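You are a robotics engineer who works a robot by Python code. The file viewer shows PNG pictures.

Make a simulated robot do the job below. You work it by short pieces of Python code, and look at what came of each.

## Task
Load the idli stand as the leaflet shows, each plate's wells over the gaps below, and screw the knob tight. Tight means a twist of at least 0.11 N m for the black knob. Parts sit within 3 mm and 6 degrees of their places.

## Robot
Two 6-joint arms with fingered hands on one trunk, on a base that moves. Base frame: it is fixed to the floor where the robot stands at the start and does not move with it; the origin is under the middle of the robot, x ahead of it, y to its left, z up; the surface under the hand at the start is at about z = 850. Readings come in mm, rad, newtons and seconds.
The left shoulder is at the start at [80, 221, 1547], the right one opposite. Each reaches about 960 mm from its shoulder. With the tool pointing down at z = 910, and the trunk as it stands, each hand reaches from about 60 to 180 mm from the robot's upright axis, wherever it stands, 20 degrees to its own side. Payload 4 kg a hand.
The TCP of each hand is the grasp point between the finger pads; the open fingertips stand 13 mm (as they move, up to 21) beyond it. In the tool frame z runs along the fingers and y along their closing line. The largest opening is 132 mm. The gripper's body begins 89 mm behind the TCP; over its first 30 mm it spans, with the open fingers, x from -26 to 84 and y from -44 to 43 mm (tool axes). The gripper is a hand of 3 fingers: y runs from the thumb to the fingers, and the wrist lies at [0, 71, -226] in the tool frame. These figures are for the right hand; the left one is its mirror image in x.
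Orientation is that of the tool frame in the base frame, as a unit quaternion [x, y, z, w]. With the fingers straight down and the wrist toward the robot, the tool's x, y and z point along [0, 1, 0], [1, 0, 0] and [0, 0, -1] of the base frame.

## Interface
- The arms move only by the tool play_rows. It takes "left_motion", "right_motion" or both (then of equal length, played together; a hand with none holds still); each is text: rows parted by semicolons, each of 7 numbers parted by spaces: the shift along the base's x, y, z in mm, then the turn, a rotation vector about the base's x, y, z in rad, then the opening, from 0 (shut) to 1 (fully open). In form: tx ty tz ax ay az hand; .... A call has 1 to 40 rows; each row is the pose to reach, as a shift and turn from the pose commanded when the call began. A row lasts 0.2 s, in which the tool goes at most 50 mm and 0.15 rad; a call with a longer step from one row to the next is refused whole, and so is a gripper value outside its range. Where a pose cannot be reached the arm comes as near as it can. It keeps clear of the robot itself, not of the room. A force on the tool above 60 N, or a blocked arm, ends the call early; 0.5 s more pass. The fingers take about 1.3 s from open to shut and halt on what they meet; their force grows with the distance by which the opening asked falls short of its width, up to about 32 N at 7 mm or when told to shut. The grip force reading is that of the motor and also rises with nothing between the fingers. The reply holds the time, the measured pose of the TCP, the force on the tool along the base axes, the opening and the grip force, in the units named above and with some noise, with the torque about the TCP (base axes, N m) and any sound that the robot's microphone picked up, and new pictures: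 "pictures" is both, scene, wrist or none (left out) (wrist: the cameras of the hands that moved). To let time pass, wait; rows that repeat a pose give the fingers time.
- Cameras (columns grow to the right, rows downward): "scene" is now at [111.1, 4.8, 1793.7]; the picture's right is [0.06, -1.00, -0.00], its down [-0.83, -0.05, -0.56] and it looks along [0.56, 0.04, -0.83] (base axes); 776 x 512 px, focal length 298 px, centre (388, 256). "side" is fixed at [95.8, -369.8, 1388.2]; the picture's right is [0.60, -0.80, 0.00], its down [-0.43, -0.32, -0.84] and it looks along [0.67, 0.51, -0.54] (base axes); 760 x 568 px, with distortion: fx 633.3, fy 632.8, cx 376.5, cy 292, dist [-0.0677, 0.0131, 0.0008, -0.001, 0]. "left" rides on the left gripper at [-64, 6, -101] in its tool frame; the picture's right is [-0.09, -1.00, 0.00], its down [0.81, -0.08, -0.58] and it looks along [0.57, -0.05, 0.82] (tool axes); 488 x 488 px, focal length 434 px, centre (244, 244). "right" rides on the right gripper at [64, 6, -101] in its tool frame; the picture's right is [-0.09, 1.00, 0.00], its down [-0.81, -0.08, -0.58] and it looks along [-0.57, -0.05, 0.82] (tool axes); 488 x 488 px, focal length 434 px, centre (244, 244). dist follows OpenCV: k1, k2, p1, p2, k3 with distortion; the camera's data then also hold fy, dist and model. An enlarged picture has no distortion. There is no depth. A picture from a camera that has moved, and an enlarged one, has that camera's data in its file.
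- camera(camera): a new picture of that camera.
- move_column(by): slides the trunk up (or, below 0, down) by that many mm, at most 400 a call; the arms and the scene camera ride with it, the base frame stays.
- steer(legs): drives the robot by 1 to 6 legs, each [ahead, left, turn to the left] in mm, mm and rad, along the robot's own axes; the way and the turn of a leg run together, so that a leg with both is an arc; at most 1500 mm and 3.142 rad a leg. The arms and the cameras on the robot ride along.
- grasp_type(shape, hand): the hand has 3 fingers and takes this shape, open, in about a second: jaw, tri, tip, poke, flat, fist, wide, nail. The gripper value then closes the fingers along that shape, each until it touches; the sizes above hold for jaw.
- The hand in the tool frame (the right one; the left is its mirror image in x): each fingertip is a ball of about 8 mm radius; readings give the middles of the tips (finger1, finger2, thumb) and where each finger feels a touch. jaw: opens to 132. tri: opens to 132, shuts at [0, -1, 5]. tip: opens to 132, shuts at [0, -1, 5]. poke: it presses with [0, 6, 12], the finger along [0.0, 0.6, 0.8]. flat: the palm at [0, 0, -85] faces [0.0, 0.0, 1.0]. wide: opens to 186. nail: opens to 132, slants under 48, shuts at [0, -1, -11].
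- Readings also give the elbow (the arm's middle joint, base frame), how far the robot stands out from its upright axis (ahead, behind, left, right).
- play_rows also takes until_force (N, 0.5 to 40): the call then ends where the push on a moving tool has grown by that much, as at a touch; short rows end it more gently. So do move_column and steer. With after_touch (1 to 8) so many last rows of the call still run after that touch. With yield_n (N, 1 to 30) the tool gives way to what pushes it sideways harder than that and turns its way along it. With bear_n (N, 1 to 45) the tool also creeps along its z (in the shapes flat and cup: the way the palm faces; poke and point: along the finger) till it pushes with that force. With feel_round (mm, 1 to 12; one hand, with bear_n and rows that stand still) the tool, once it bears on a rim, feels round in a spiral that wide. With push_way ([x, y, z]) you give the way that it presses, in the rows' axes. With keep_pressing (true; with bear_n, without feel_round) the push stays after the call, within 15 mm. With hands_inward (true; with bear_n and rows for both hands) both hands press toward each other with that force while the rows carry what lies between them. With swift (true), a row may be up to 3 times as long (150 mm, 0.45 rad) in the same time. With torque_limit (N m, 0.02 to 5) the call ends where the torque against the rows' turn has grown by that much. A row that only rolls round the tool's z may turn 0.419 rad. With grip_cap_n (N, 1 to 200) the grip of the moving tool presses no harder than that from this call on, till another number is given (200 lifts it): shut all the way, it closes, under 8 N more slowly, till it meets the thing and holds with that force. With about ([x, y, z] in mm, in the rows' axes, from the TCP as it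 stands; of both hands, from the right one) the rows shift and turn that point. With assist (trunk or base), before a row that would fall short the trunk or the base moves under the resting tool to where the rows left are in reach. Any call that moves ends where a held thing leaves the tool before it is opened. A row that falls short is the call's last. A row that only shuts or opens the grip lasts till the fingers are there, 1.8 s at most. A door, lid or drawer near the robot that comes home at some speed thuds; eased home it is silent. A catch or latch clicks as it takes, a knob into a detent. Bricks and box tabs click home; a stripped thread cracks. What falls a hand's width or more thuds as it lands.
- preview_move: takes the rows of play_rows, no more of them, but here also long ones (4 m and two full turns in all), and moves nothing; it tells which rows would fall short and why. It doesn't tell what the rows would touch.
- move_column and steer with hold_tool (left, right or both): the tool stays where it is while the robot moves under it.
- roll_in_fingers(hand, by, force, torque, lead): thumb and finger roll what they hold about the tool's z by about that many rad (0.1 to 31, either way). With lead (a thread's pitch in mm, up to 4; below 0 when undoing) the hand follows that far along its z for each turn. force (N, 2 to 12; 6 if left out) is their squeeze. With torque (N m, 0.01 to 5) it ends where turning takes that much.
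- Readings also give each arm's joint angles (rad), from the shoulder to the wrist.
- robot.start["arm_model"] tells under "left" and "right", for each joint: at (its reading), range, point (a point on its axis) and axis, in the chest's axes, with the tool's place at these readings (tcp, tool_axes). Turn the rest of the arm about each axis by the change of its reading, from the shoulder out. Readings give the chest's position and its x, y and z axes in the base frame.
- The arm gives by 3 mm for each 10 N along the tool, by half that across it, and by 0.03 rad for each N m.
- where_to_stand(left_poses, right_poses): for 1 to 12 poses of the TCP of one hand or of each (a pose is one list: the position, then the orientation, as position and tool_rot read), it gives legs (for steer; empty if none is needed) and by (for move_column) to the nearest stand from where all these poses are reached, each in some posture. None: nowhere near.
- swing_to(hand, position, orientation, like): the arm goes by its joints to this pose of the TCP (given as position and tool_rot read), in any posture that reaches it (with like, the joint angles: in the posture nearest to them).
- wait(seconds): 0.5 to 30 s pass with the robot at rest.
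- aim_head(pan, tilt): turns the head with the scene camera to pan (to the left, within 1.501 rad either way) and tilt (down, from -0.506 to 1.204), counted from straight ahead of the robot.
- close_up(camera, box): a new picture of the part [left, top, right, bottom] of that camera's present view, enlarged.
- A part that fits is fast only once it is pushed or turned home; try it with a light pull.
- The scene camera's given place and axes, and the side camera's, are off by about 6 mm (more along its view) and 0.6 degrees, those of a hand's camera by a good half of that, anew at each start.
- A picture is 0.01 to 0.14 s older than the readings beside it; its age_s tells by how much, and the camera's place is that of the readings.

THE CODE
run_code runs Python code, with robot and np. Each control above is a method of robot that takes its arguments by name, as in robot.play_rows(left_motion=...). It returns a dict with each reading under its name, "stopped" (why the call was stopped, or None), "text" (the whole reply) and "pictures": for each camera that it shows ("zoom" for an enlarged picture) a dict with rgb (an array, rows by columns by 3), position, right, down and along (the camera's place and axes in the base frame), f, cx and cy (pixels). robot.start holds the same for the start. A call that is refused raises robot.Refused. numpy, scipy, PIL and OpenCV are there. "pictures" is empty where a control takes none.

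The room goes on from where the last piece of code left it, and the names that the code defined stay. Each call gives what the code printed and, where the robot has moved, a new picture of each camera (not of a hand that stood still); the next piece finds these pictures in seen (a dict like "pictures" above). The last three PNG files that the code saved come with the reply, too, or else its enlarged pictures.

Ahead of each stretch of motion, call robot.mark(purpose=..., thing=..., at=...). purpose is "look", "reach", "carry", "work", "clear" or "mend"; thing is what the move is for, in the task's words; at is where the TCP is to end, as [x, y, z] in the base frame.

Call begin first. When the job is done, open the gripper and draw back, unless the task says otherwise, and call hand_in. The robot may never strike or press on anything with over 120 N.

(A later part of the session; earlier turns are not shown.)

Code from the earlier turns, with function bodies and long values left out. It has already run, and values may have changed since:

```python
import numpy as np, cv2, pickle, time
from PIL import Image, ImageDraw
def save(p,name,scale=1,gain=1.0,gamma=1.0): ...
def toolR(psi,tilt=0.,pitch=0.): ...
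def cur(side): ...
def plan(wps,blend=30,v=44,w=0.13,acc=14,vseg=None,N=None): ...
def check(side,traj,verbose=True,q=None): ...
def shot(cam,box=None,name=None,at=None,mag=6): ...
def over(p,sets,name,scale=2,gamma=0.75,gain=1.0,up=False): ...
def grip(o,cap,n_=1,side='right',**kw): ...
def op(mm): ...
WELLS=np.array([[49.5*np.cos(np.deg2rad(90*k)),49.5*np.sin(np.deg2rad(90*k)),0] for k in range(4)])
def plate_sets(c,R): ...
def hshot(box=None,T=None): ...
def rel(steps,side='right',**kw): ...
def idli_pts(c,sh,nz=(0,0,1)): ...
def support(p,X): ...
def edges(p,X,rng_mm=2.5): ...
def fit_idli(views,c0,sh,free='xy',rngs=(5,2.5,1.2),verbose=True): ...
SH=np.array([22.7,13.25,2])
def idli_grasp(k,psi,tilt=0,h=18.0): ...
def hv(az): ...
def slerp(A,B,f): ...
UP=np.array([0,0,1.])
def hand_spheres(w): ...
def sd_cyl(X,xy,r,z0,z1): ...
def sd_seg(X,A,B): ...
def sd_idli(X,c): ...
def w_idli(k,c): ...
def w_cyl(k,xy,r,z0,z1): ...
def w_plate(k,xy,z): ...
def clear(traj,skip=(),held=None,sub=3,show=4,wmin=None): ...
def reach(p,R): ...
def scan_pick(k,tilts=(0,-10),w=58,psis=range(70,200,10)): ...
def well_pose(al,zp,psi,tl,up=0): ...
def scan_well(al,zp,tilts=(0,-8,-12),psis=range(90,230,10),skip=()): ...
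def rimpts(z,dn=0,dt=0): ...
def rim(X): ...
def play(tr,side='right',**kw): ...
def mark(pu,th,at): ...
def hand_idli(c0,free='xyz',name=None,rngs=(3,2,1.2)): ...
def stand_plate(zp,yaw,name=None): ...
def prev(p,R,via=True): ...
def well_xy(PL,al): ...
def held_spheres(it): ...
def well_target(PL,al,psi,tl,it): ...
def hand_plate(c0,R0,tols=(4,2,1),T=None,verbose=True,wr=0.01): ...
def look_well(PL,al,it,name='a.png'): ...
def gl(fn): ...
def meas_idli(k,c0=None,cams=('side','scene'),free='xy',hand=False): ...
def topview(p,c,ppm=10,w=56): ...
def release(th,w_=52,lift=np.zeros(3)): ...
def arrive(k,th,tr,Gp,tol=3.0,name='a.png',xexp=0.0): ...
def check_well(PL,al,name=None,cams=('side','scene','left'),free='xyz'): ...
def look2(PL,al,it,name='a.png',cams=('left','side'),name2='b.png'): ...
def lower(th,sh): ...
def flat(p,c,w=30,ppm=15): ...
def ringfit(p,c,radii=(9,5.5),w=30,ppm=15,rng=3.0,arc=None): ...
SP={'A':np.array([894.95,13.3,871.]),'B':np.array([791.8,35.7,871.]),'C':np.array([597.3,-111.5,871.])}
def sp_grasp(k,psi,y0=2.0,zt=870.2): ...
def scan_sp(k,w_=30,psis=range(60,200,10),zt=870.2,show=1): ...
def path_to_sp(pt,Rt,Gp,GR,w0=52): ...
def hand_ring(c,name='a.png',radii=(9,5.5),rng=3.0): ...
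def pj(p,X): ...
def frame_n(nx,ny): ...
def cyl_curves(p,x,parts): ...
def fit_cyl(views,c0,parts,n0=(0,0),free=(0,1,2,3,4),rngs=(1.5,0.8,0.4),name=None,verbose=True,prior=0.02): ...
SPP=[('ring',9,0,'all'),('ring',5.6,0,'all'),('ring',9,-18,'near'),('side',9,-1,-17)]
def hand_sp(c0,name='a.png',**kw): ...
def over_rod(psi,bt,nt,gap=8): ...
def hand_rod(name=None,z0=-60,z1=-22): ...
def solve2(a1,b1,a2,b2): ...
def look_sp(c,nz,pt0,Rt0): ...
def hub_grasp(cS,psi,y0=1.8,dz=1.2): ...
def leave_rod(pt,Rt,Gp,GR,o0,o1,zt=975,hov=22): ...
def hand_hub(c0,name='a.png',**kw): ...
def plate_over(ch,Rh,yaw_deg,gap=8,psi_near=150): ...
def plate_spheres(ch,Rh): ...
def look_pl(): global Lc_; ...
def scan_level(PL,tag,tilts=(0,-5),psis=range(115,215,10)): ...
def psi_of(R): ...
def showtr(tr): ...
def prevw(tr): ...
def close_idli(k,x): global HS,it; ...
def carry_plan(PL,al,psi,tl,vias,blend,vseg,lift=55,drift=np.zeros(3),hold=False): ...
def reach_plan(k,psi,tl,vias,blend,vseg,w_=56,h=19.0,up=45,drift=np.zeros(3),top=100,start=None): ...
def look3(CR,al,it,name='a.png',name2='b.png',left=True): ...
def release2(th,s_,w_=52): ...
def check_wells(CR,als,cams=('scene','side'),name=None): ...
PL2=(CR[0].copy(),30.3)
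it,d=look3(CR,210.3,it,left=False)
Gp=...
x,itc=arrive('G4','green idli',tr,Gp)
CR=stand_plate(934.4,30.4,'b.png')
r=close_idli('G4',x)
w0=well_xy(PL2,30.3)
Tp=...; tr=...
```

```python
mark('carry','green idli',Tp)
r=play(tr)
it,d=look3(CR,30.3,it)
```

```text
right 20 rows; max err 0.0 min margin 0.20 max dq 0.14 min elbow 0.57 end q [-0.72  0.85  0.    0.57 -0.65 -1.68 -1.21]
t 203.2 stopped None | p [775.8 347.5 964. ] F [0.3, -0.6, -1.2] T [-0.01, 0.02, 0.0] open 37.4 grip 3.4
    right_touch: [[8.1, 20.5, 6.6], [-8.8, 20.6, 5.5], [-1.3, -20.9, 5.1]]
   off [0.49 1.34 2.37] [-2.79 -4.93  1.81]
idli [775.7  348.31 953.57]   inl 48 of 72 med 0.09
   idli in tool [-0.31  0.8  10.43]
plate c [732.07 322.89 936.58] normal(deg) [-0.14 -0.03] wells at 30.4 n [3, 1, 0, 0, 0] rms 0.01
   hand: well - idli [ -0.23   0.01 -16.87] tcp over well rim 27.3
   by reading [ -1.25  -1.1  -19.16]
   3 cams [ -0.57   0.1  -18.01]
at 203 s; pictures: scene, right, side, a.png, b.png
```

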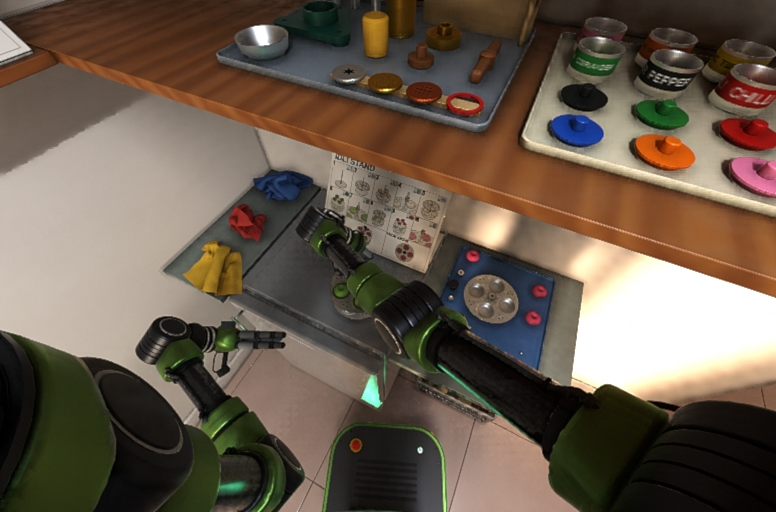

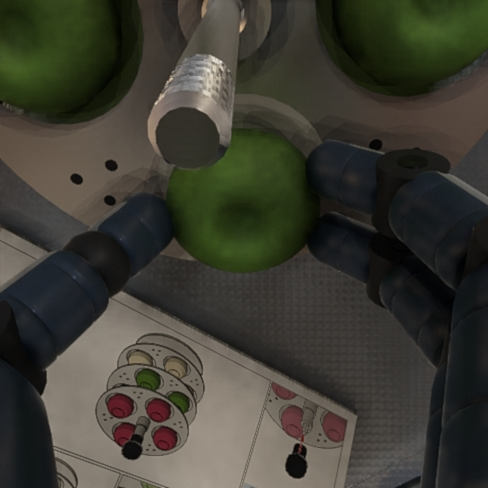

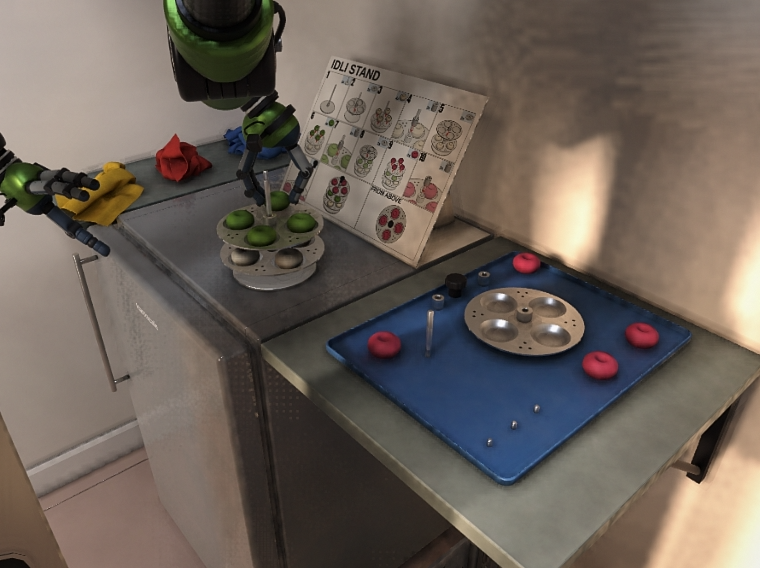

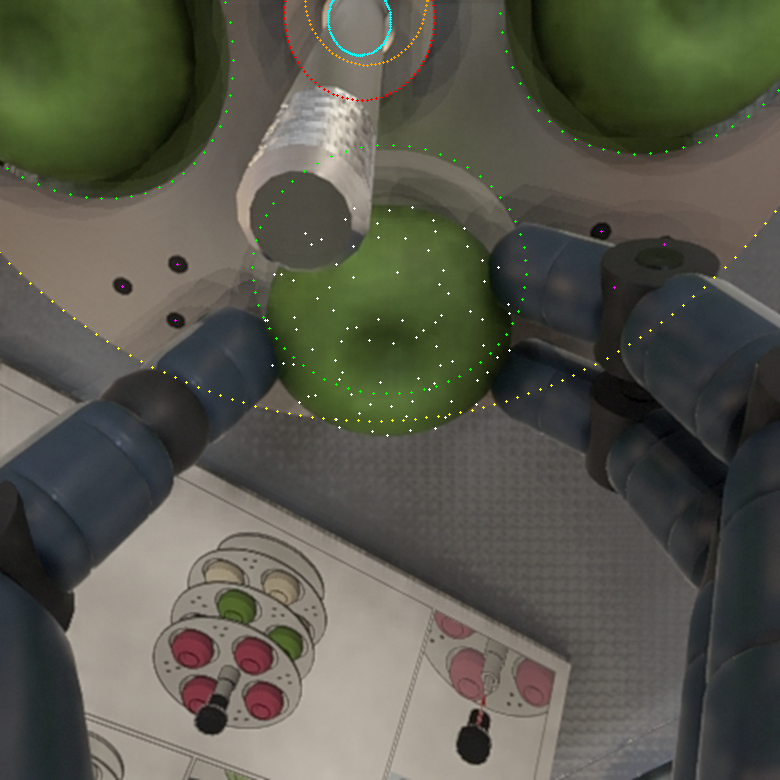

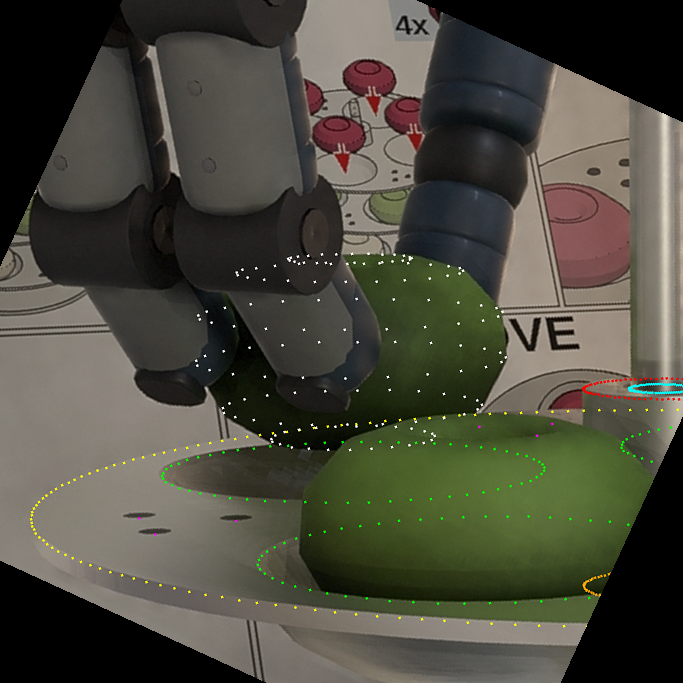

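```python
r=lower('green idli',[-0.3,0,-11.2])
it,d=look3(CR,30.3,it,left=False)
w_idli('I2d',well_xy(PL2,30.3)+UP*2.6)
for zt in (870.5,871.7):
    scan_sp('B',24,range(95,150,5),zt,show=2); scan_sp('A',24,range(60,185,10),zt,show=2)
KNc=np.array([839.2,33.8,883.]); z=shot('side',at=KNc-UP*10,mag=10); save(z,'b.png',1.2,gamma=0.6)
```

```text
t 204.3 stopped None | p [775.6 347.4 951.3] F [0.2, -0.2, 0.0] T [0.02, -0.02, 0.03] open 37.4 grip 4.0
    right_touch: [[7.4, 20.9, 6.0], [-10.3, 21.1, 5.7], [-1.2, -20.4, 5.4]]
idli [775.08 347.9  941.47]   inl 38 of 72 med 0.11
   idli in tool [0.19 0.74 9.83]
plate c [736.54 322.06 927.54] normal(deg) [-0.15 -0.03] wells at 30.2 n [3, 1, 0, 0, 0] rms 0.25
   hand: well - idli [  4.91  -0.52 -13.8 ] tcp over well rim 23.6
   by reading [-0.64 -0.69 -7.05]
B 24 870.5 95:0.2(rim-f2tip),9.4(stackB-thtip) 100:0.1(rim-f2tip),9.1(stackB-thtip) 105:-0.0(rim-f2tip),9.0(stackB-thtip) 110:-0.0(rim-f2tip),9.2(stackB-thtip) 115:0.1(rim-f2tip),9.6(stackB-thtip) 120:0.3(rim-f2tip),10.2(stackB-thtip) 125:0.7(rim-f2tip),10.9(knob-th) 130:1.1(rim-f2tip),8.0(knob-th) 135:1.8(rim-f2tip),5.0(knob-th) 140:2.1(knob-th),2.5(rim-f2tip) 145:-0.8(knob-th),3.4(rim-f2tip)
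A 24 870.5 70:0.4(rim-f1tip),5.8(stackB-thtip) 80:0.9(rim-f2tip),7.6(stackB-thtip) 90:-0.0(rim-f2tip),10.2(stackB-thtip) 100:-0.4(rim-f2tip),12.8(knob-f1) 110:-0.8(rim-f2tip),7.2(knob-f1) 120:-0.6(rim-f2tip),2.2(knob-f1) 130:-1.4(knob-f1),0.2(rim-f2tip) 140:-2.7(knob-f1),1.6(rim-f2tip) 150:-1.9(knob-f1),3.5(rim-f2tip) 160:1.0(knob-f2),6.0(rim-f2tip) 170:-2.0(knob-f2),8.9(rim-f2tip) 180:-2.7(knob-f2),8.3(knobneck-f2)
B 24 871.7 95:1.3(rim-f2tip),10.0(stackB-thtip) 100:1.0(rim-f2tip),9.7(stackB-thtip) 105:0.8(rim-f2tip),9.6(stackB-thtip) 110:0.6(rim-f2tip),9.8(stackB-thtip) 115:0.7(rim-f2tip),10.1(stackB-thtip) 120:0.8(rim-f2tip),10.8(stackB-thtip) 125:1.1(rim-f2tip),11.0(knob-th) 130:1.6(rim-f2tip),8.0(knob-th) 135:2.2(rim-f2tip),5.1(knob-th) 140:2.2(knob-th),2.9(rim-f2tip) 145:-0.6(knob-th),3.8(rim-f2tip)
A 24 871.7 70:1.4(rim-f1tip),6.5(stackB-thtip) 80:1.8(rim-f2tip),8.2(stackB-thtip) 90:1.0(rim-f2tip),10.8(stackB-thtip) 100:0.1(rim-f2tip),12.8(knob-f1) 110:-0.2(rim-f2tip),7.2(knob-f1) 120:-0.0(rim-f2tip),2.4(knob-f1) 130:-0.9(knob-f1),0.7(rim-f2tip) 140:-2.1(knob-f1),2.0(rim-f2tip) 150:-1.0(knob-f1),3.9(rim-f2tip) 160:1.7(knob-f2),6.3(rim-f2tip) 170:-1.1(knob-f2),9.1(rim-f2tip) 180:-2.1(knob-f2),9.1(knobneck-f2)
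at 204 s; pictures: scene, right, side, a.png, b.png
```

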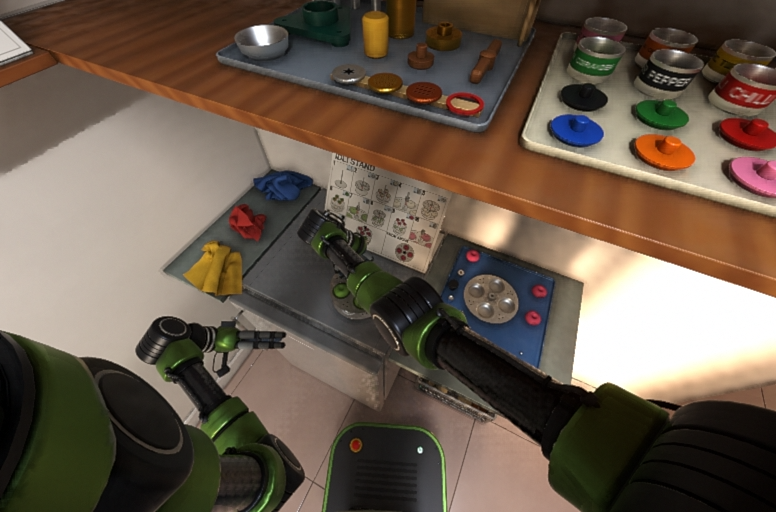

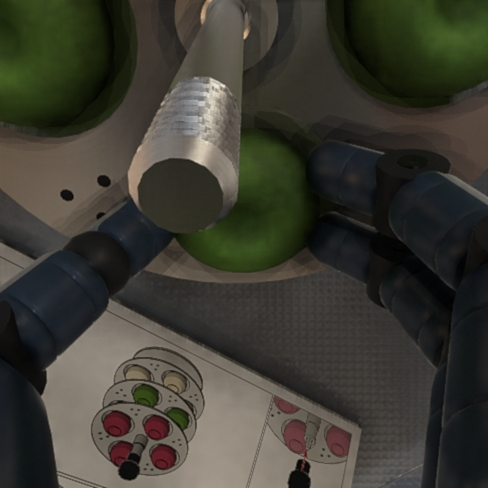

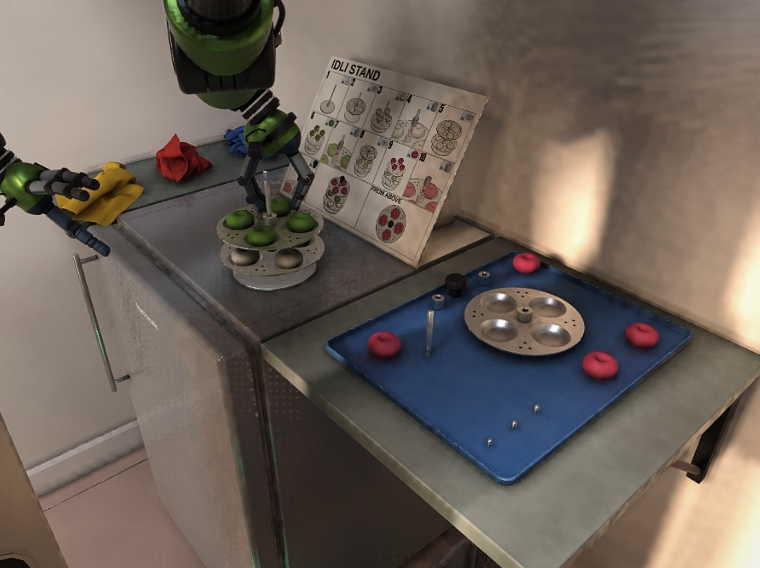

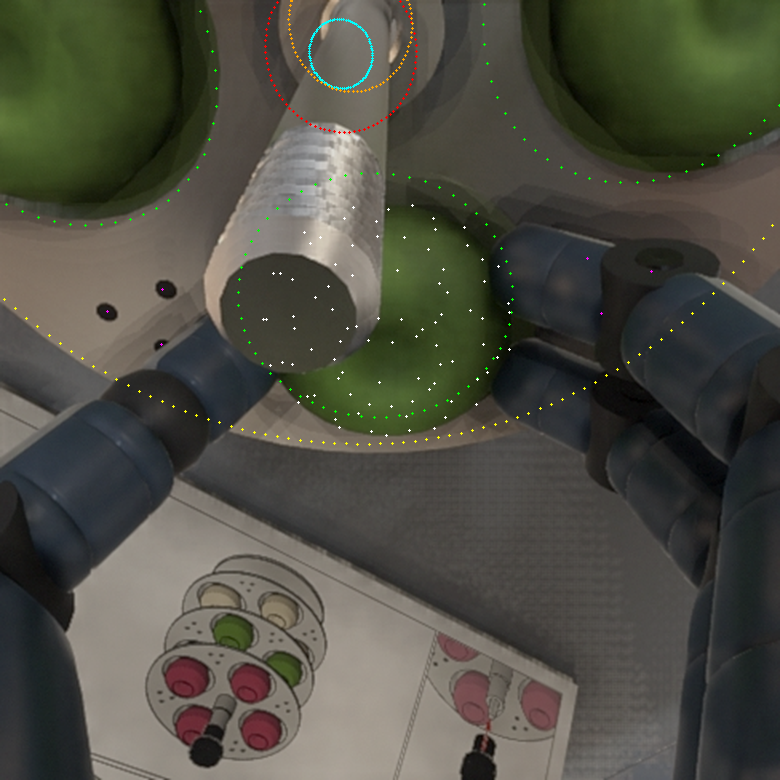

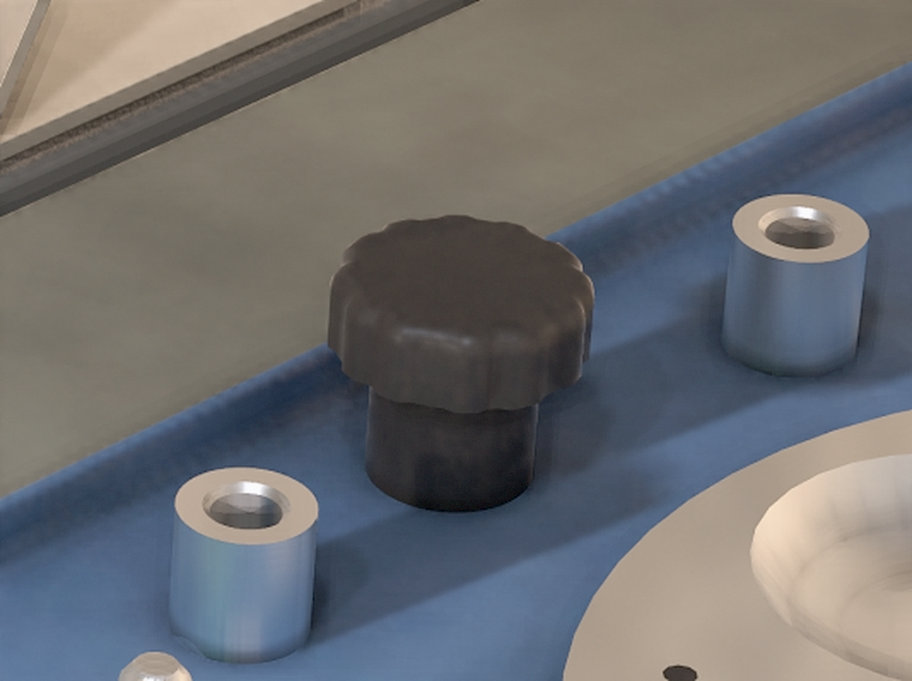

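```python
pt,Rt=cur('right'); c0=pt+Rt@np.array([0,0.8,10.2]); wc=well_xy(PL2,30.3)
vs=[shot('left',at=c0,mag=4.5),shot('side',at=c0,mag=8)]
x3=fit_idli(vs,c0,SH,'xyz'); print('well - idli',wc-x3[:3])
over(vs[1],plate_sets(*CR)+[idli_pts(x3[:3],SH)[::3]],'b.png',1.2)
Gp,GR=sp_grasp('B',134,2.7,871.0)
clear([(Gp+UP*50,GR,op(23)),(Gp,GR,op(23))],skip=('floor',),sub=8,show=5)
wps=[(pt,Rt,op(52)),(pt+UP*42+hv(20)*6,Rt,op(52)),(np.array([822,262,1000.]),toolR(123),op(48)),(Gp+UP*85+hv(85)*12,GR,op(22)),(Gp+UP*22,GR,op(22))]
tr=plan(wps,blend=[(15,25),(40,50),(80,42)],vseg=[26,40,44,26]); showtr(tr)
clear(tr,skip=('floor','P2'),show=6); check('right',tr); prevw(tr)
```

```text
idli [774.89 346.42 940.28]   inl 50 of 144 med 0.29
well - idli [-0.4   0.7  -5.95]
   clear: rim-f2tip 2.1 @1.0; spB-f2tip 3.6 @1.0; knob-th 5.6 @1.0; stackB-thtip 13.6 @1.0; knobneck-thtip 13.9 @1.0
[776.66 347.79 959.22] 121 52
[779.14 348.69 977.69] 121 52
[783.64 343.15 990.36] 121 52
[793.76 322.58 995.36] 122 51
[808.31 290.75 997.66] 122 49
[816.75 254.45 996.43] 124 47
[816.09 215.2  990.48] 125 42
[811.05 175.15 982.33] 127 38
[806.   135.1  974.18] 129 33
[801.27  97.57 965.24] 131 28
[798.07  71.91 954.8 ] 133 25
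[795.67  52.25 940.81] 134 23
[794.18  39.36 920.51] 134 22
[793.81  35.25 900.86] 134 22
[793.68  33.76 893.  ] 134 22
   clear: I2d-f1tip 9.4 @0.0; knob-thtip 9.5 @14.0; spB-f2tip 12.4 @14.0; I2b-f1nail 15.6 @0.0; rim-f2nail 16.8 @14.0; knobneck-thnail 19.7 @14.0
right 15 rows; max err 0.0 min margin 0.22 max dq 0.14 min elbow 0.57 end q [-0.23  0.17  0.    1.49 -0.65 -1.41 -1.91]
every row is in reach
at 204 s; pictures: scene, side, b.png
```

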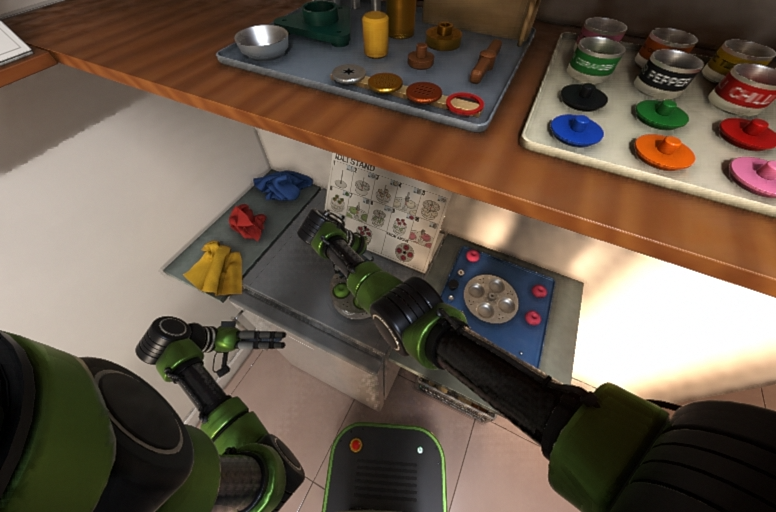

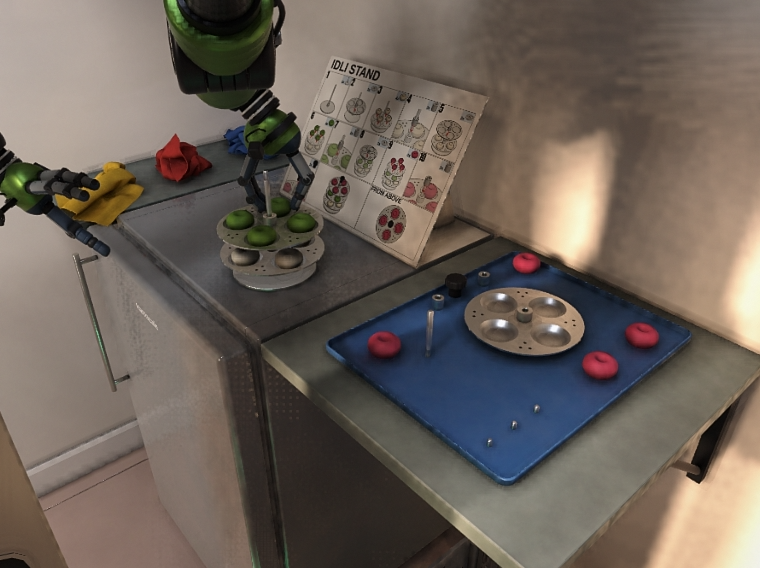

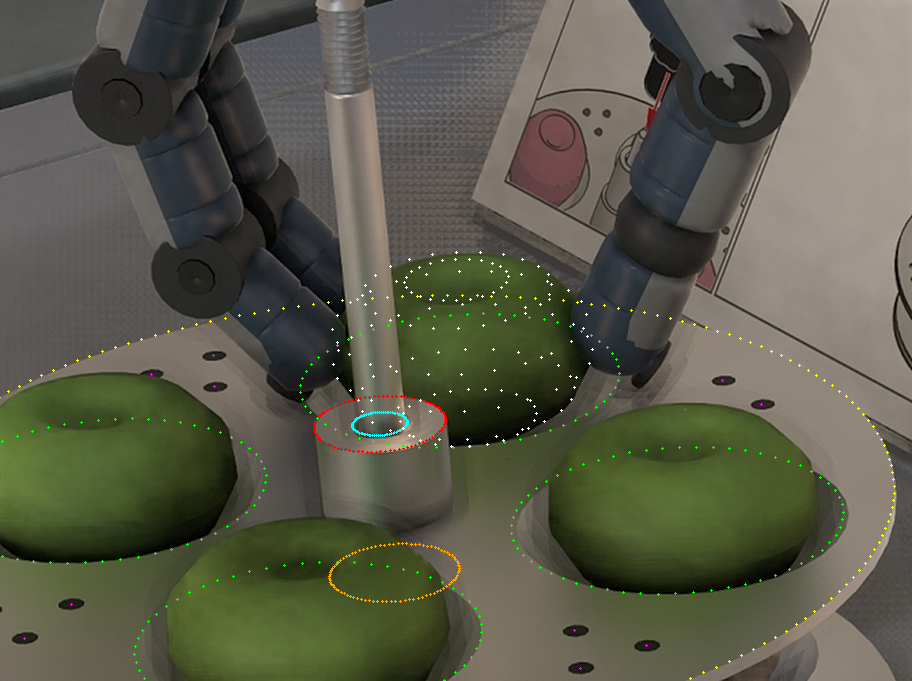

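```python
r=release('green idli',52)
mark('reach','spacer',Gp)
r=play(tr); print(r['right_fingertips'])
pt,Rt=cur('right')
z=hshot([180,110,320,250]); c,nz=fit_cyl([z],SP['B']+[0.5,1,0],SPP,free=(0,1,2),rngs=(3.5,2,0.8,0.4),name='a.png'); e_=Rt.T@(c-pt); print('top in tool',e_)
CR=stand_plate(934.4,30.4,'b.png')
check_wells(CR,(30,120,210,300),cams=('scene',))
```

```text
t 205.5 stopped None | p [776.8 346.7 949.6] F [0.0, 0.6, 0.1] T [-0.01, 0.01, -0.01] open 50.9 grip 0.1
    left_mean force: [0.06, 0.02, -0.37]
    right_mean force: [0.02, -0.04, -0.24]
right 15 rows; max err 0.0 min margin 0.22 max dq 0.14 min elbow 0.57 end q [-0.23  0.17  0.    1.49 -0.65 -1.41 -1.91]
t 209.8 stopped None | p [793.8  33.9 892.9] F [-0.2, -0.4, 0.1] T [0.0, 0.0, -0.03] open 22.3 grip 0.1
   off [ 0.12  0.14 -0.1 ] [ 3.67 12.27 -3.59]
[[13.0, 18.9, 5.6], [-12.1, 18.8, 5.1], [0.3, -20.7, 3.7]]
   cyl [791.32  36.69 871.25] tilt deg [0. 0.] inl 117 of 133 med 0.016
top in tool [-0.28  3.48 21.69]
plate c [730.99 321.77 934.45] normal(deg) [-0.1   0.07] wells at 30.3 n [12, 3] rms 0.04
  well 30: off [ 2.82  0.07 -0.  ] tilt [0. 0.]
  well 120: off [ 0.57 -0.   -0.  ] tilt [0. 0.]
  well 210: off [-0.04 -0.01 -0.  ] tilt [0. 0.]
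  well 300: off [ 0.17 -1.03 -0.  ] tilt [0. 0.]
at 210 s; pictures: scene, right, side, a.png, b.png
```

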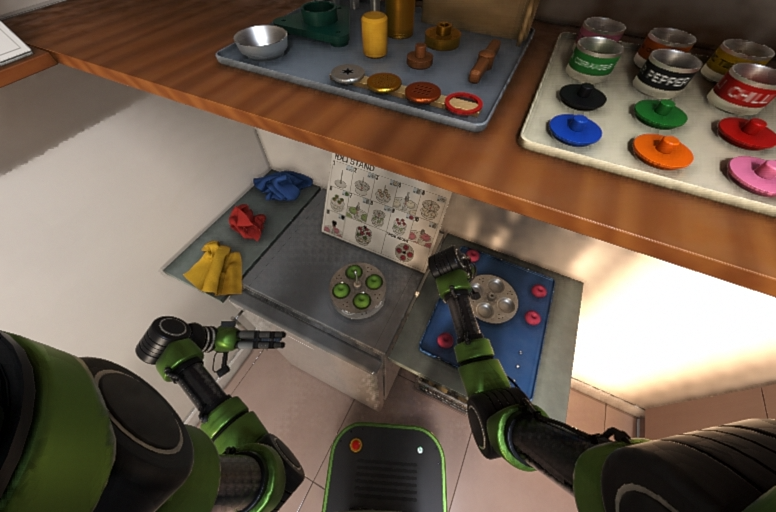

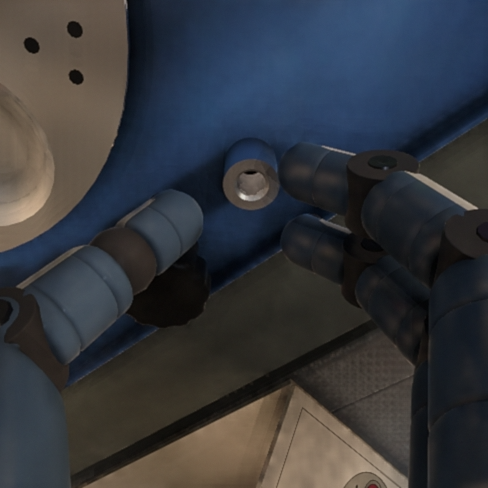

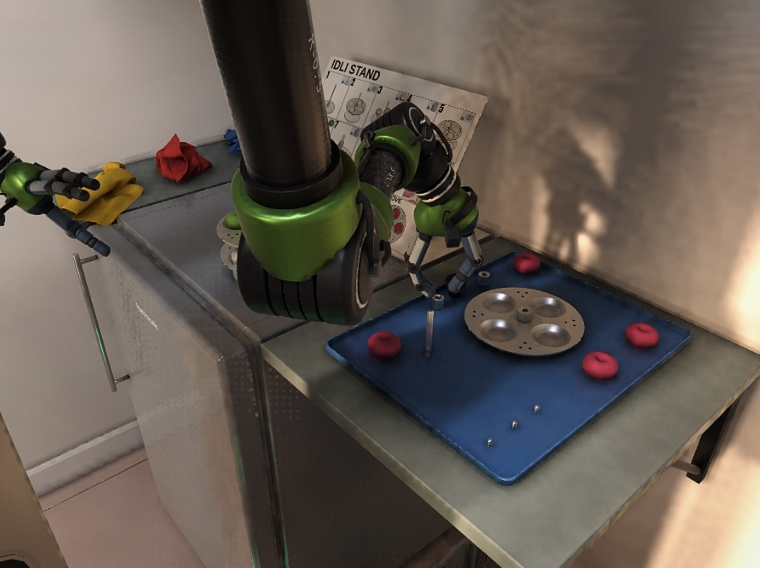

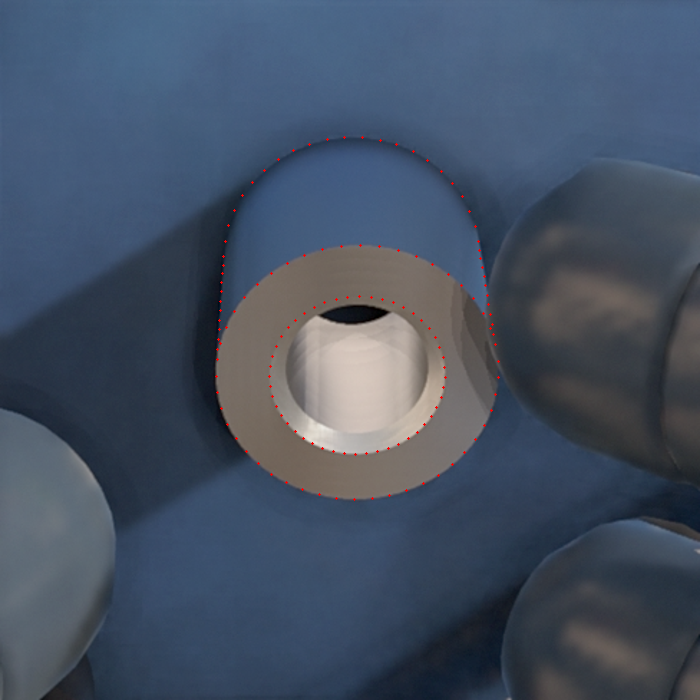

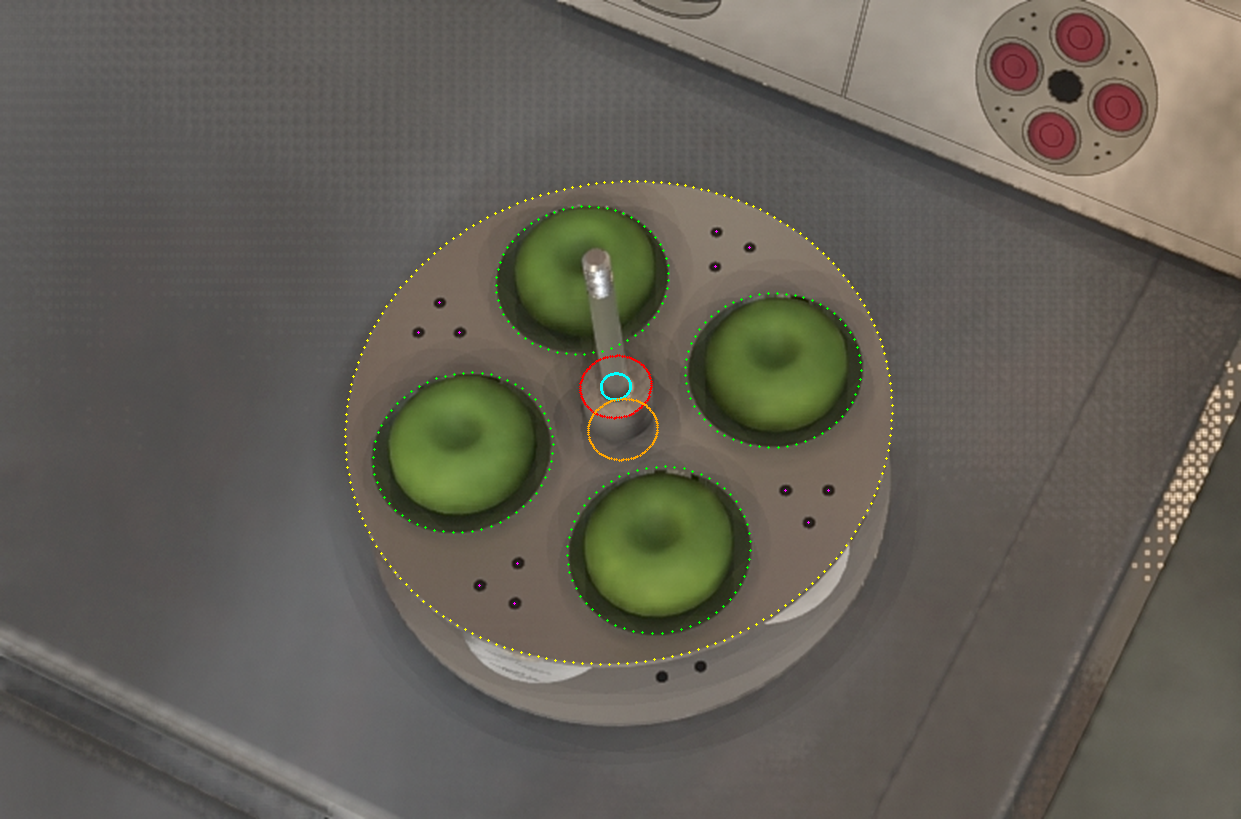

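```python
c0,R0=CR; wc=c0+R0@WELLS[0]; print(wc)
vs=[shot('scene',at=wc,mag=20),shot('left',at=wc+UP*5,mag=4.5)]
for fr in ('xy','xyz','tilt'):
    x=fit_idli(vs,wc+UP*2.6+[2,0,0],SH,fr,rngs=(3,2,1.2)); print(fr,x[:3]-wc)
nn=(x[6]/30,x[7]/30,1)
over(vs[0],plate_sets(*CR)+[idli_pts(x[:3],SH,nn)[::3]],'a.png',1.5)
over(vs[1],plate_sets(*CR)+[idli_pts(x[:3],SH,nn)[::3]],'b.png',2,up=True)
Image.fromarray(np.clip(255*(np.asarray(vs[0]['rgb'])/255.)**0.6,0,255).astype(np.uint8)).resize((1164,768)).save('c.png')
```

```text
[774.4  347.18 934.49]
idli [775.82 346.28 937.09]   inl 70 of 144 med 0.29
xy [ 1.42 -0.9   2.6 ]
idli [775.71 346.23 937.33]   inl 74 of 144 med 0.19
xyz [ 1.31 -0.94  2.85]
idli [775.61 346.21 937.05]  [-4.28  1.69] inl 76 of 144 med 0.21
tilt [ 1.21 -0.97  2.56]
at 210 s; pictures: a.png, b.png, c.png
```

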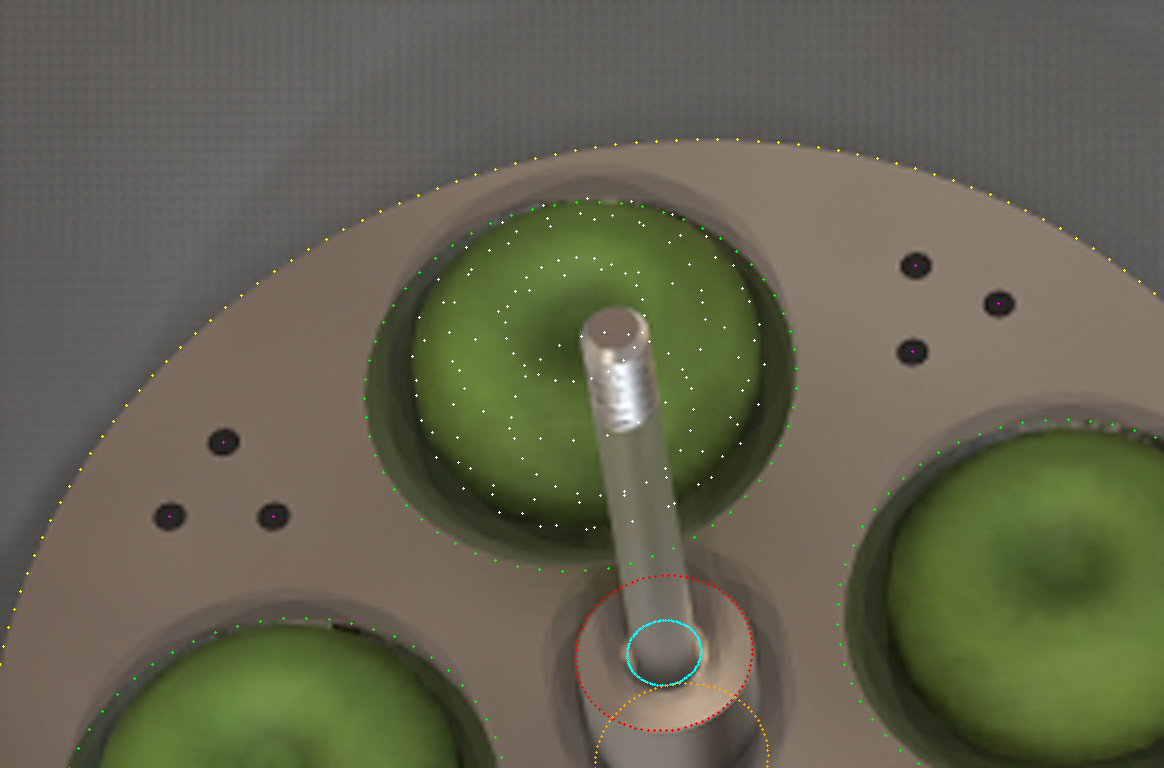

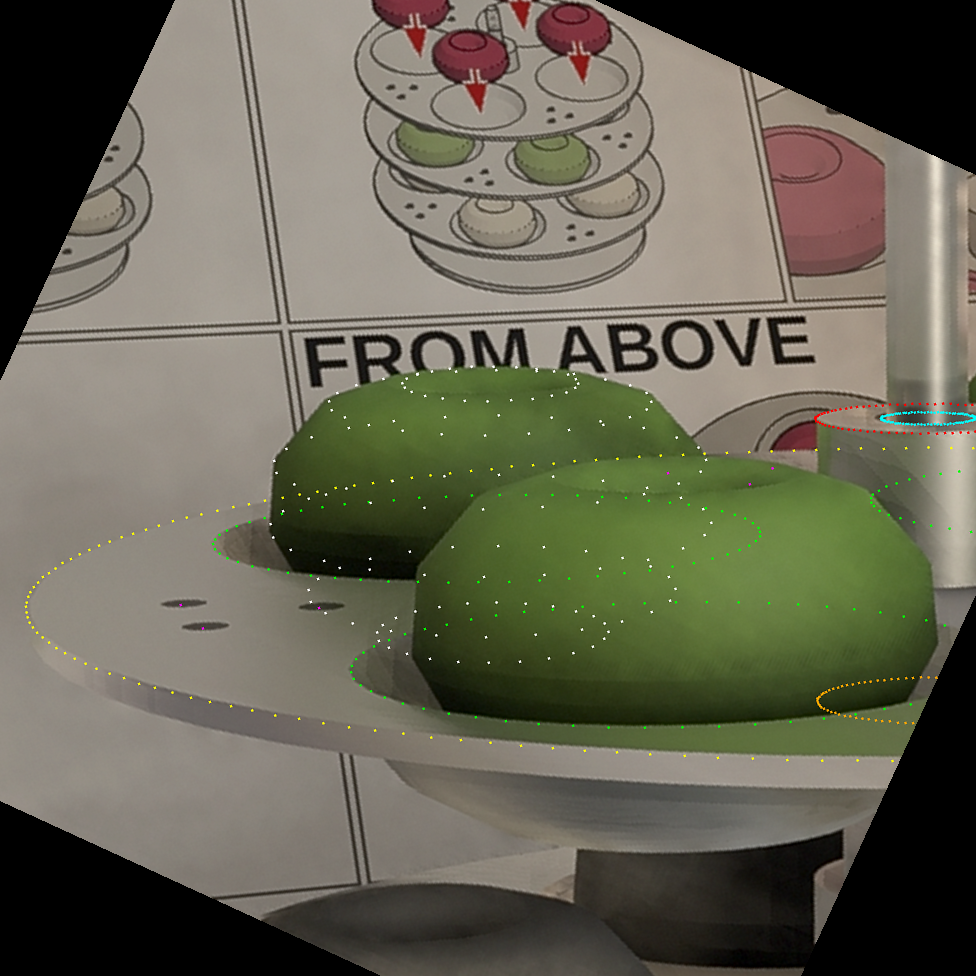

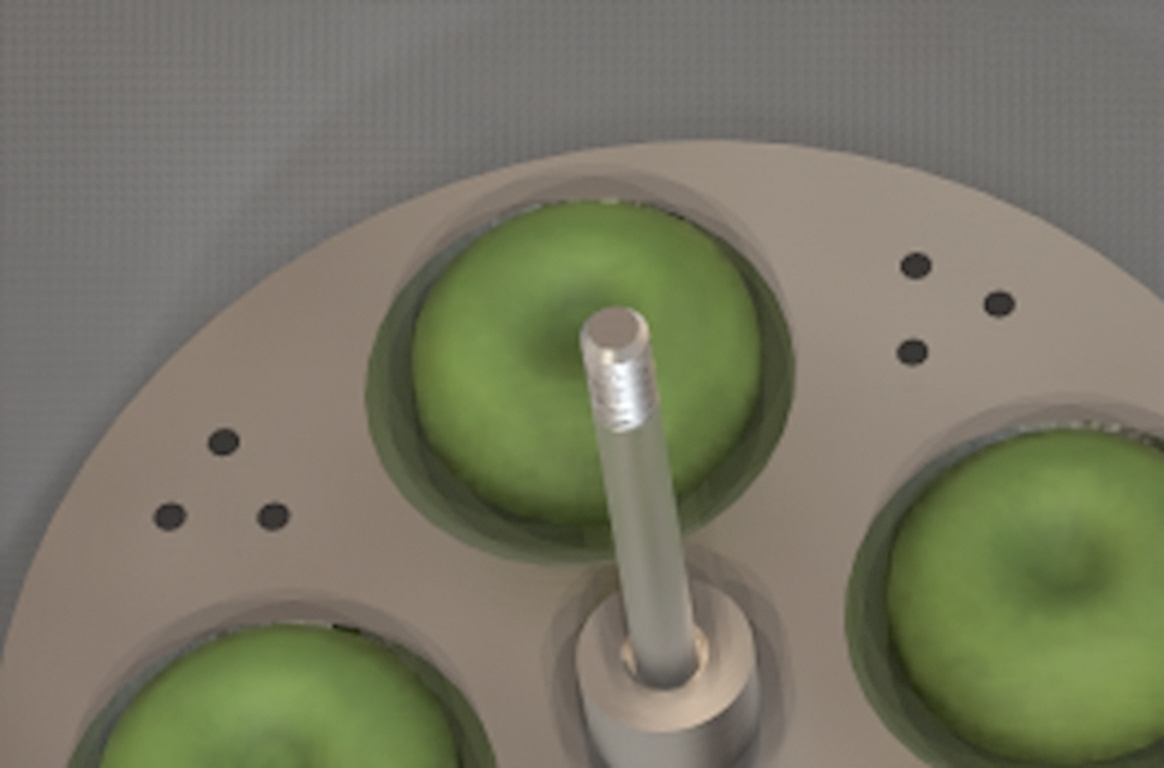

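```python
sh=np.r_[(c-Rt@np.array([0,2.7,0]))[:2]-pt[:2],c[2]+0.0-pt[2]]; print(sh)
o_=op(22); rv=np.array([-0.002,-0.007,0])
r=rel([(sh*[0.9,0.9,0.3],rv,o_),(sh*[1,1,0.7],rv,o_),(sh,rv,o_)],until_force=2.5)
c,nz=hand_sp(c,'a.png',free=(0,1,2),rngs=(3,1.5,0.8,0.4))
```

```text
[ -0.61   0.84 -21.65]
t 211.3 stopped None | p [792.5  35.5 871.1] F [-0.8, -0.6, 0.4] T [-0.03, -0.02, -0.01] open 22.3 grip 0.2
   cyl [791.94  36.89 871.52] tilt deg [0. 0.] inl 120 of 139 med 0.015
   top in tool [-0.56  1.39 -0.42] bottom [-0.62  1.44 17.58]
at 211 s; pictures: scene, right, side, a.png
```

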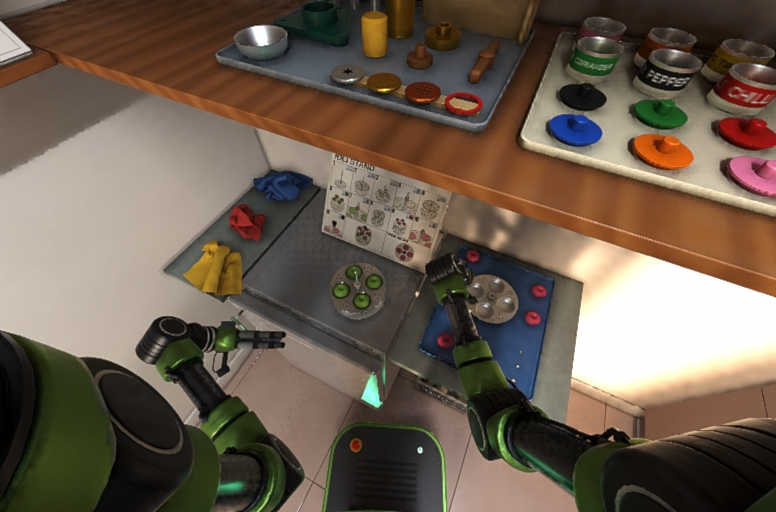

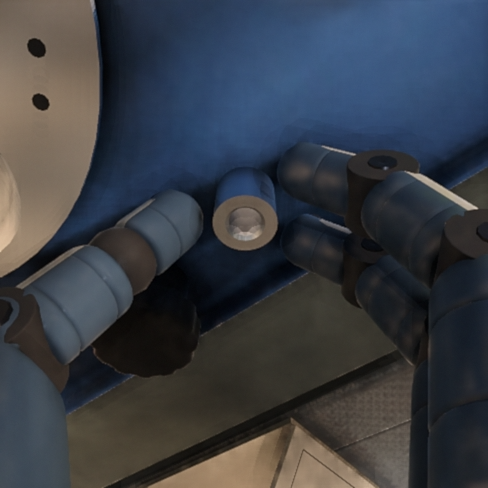

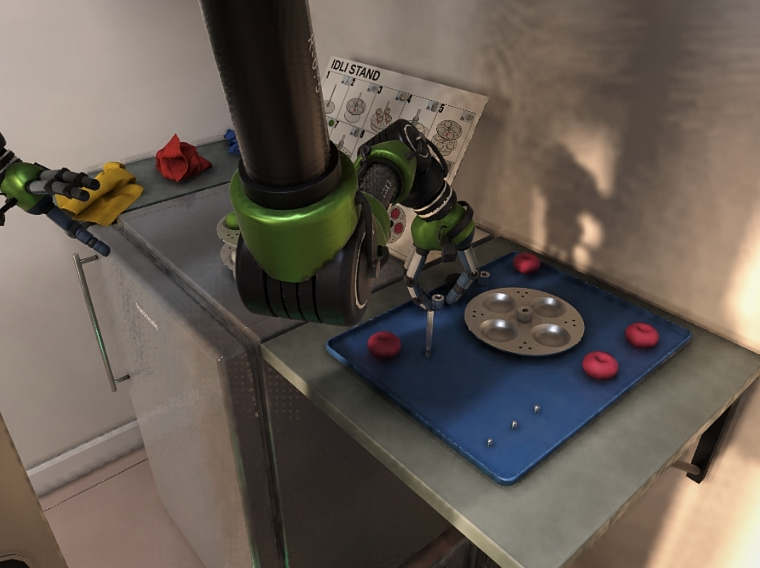

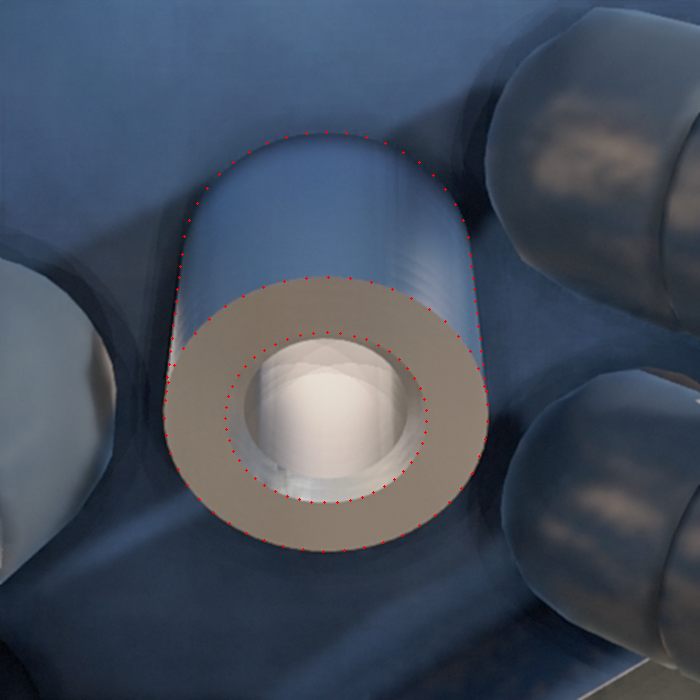

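```python
r=grip(0,4.5,2)
def hand_sp2(c0,name='a.png'):
    """spacer in the hand: first its place, then its lean"""
    pt,Rt=cur('right'); z=hshot([180,140,320,280]); best=None
    cc,_=ringfit(z,c0,(9,5.6),rng=4.5)
    c,nz=fit_cyl([z],cc,SPP,free=(0,1,2),rngs=(1.5,0.8),verbose=False)
    c,nz=fit_cyl([z],c,SPP,rngs=(1.5,0.8,0.4),name=name); print('   top in tool',Rt.T@(c-pt),'bottom',Rt.T@(c-18*nz-pt)); return c,nz
c,nz=hand_sp2(c)
```

```text
t 212.8 stopped None | p [792.3  35.4 871.2] F [-0.1, 0.0, 0.1] T [0.0, -0.02, 0.0] open 6.8 grip 4.3
    left_mean force: [-0.08, -0.14, -0.03]
    right_mean force: [-0.2, -0.11, 0.12]
    right_touch: [[7.0, 6.5, 5.1], [-6.6, 6.5, 6.4], [0.0, -5.8, 3.9]]
   tips [[12.1, 12.0, 5.9], [-12.8, 12.0, 6.5], [0.1, -12.8, 3.6]]
   cyl [790.86  38.17 871.97] tilt deg [-1.2   1.82] inl 102 of 120 med 0.017
   top in tool [-0.88  3.   -0.78] bottom [-0.8   2.34 17.21]
at 213 s; pictures: scene, right, side, a.png
```

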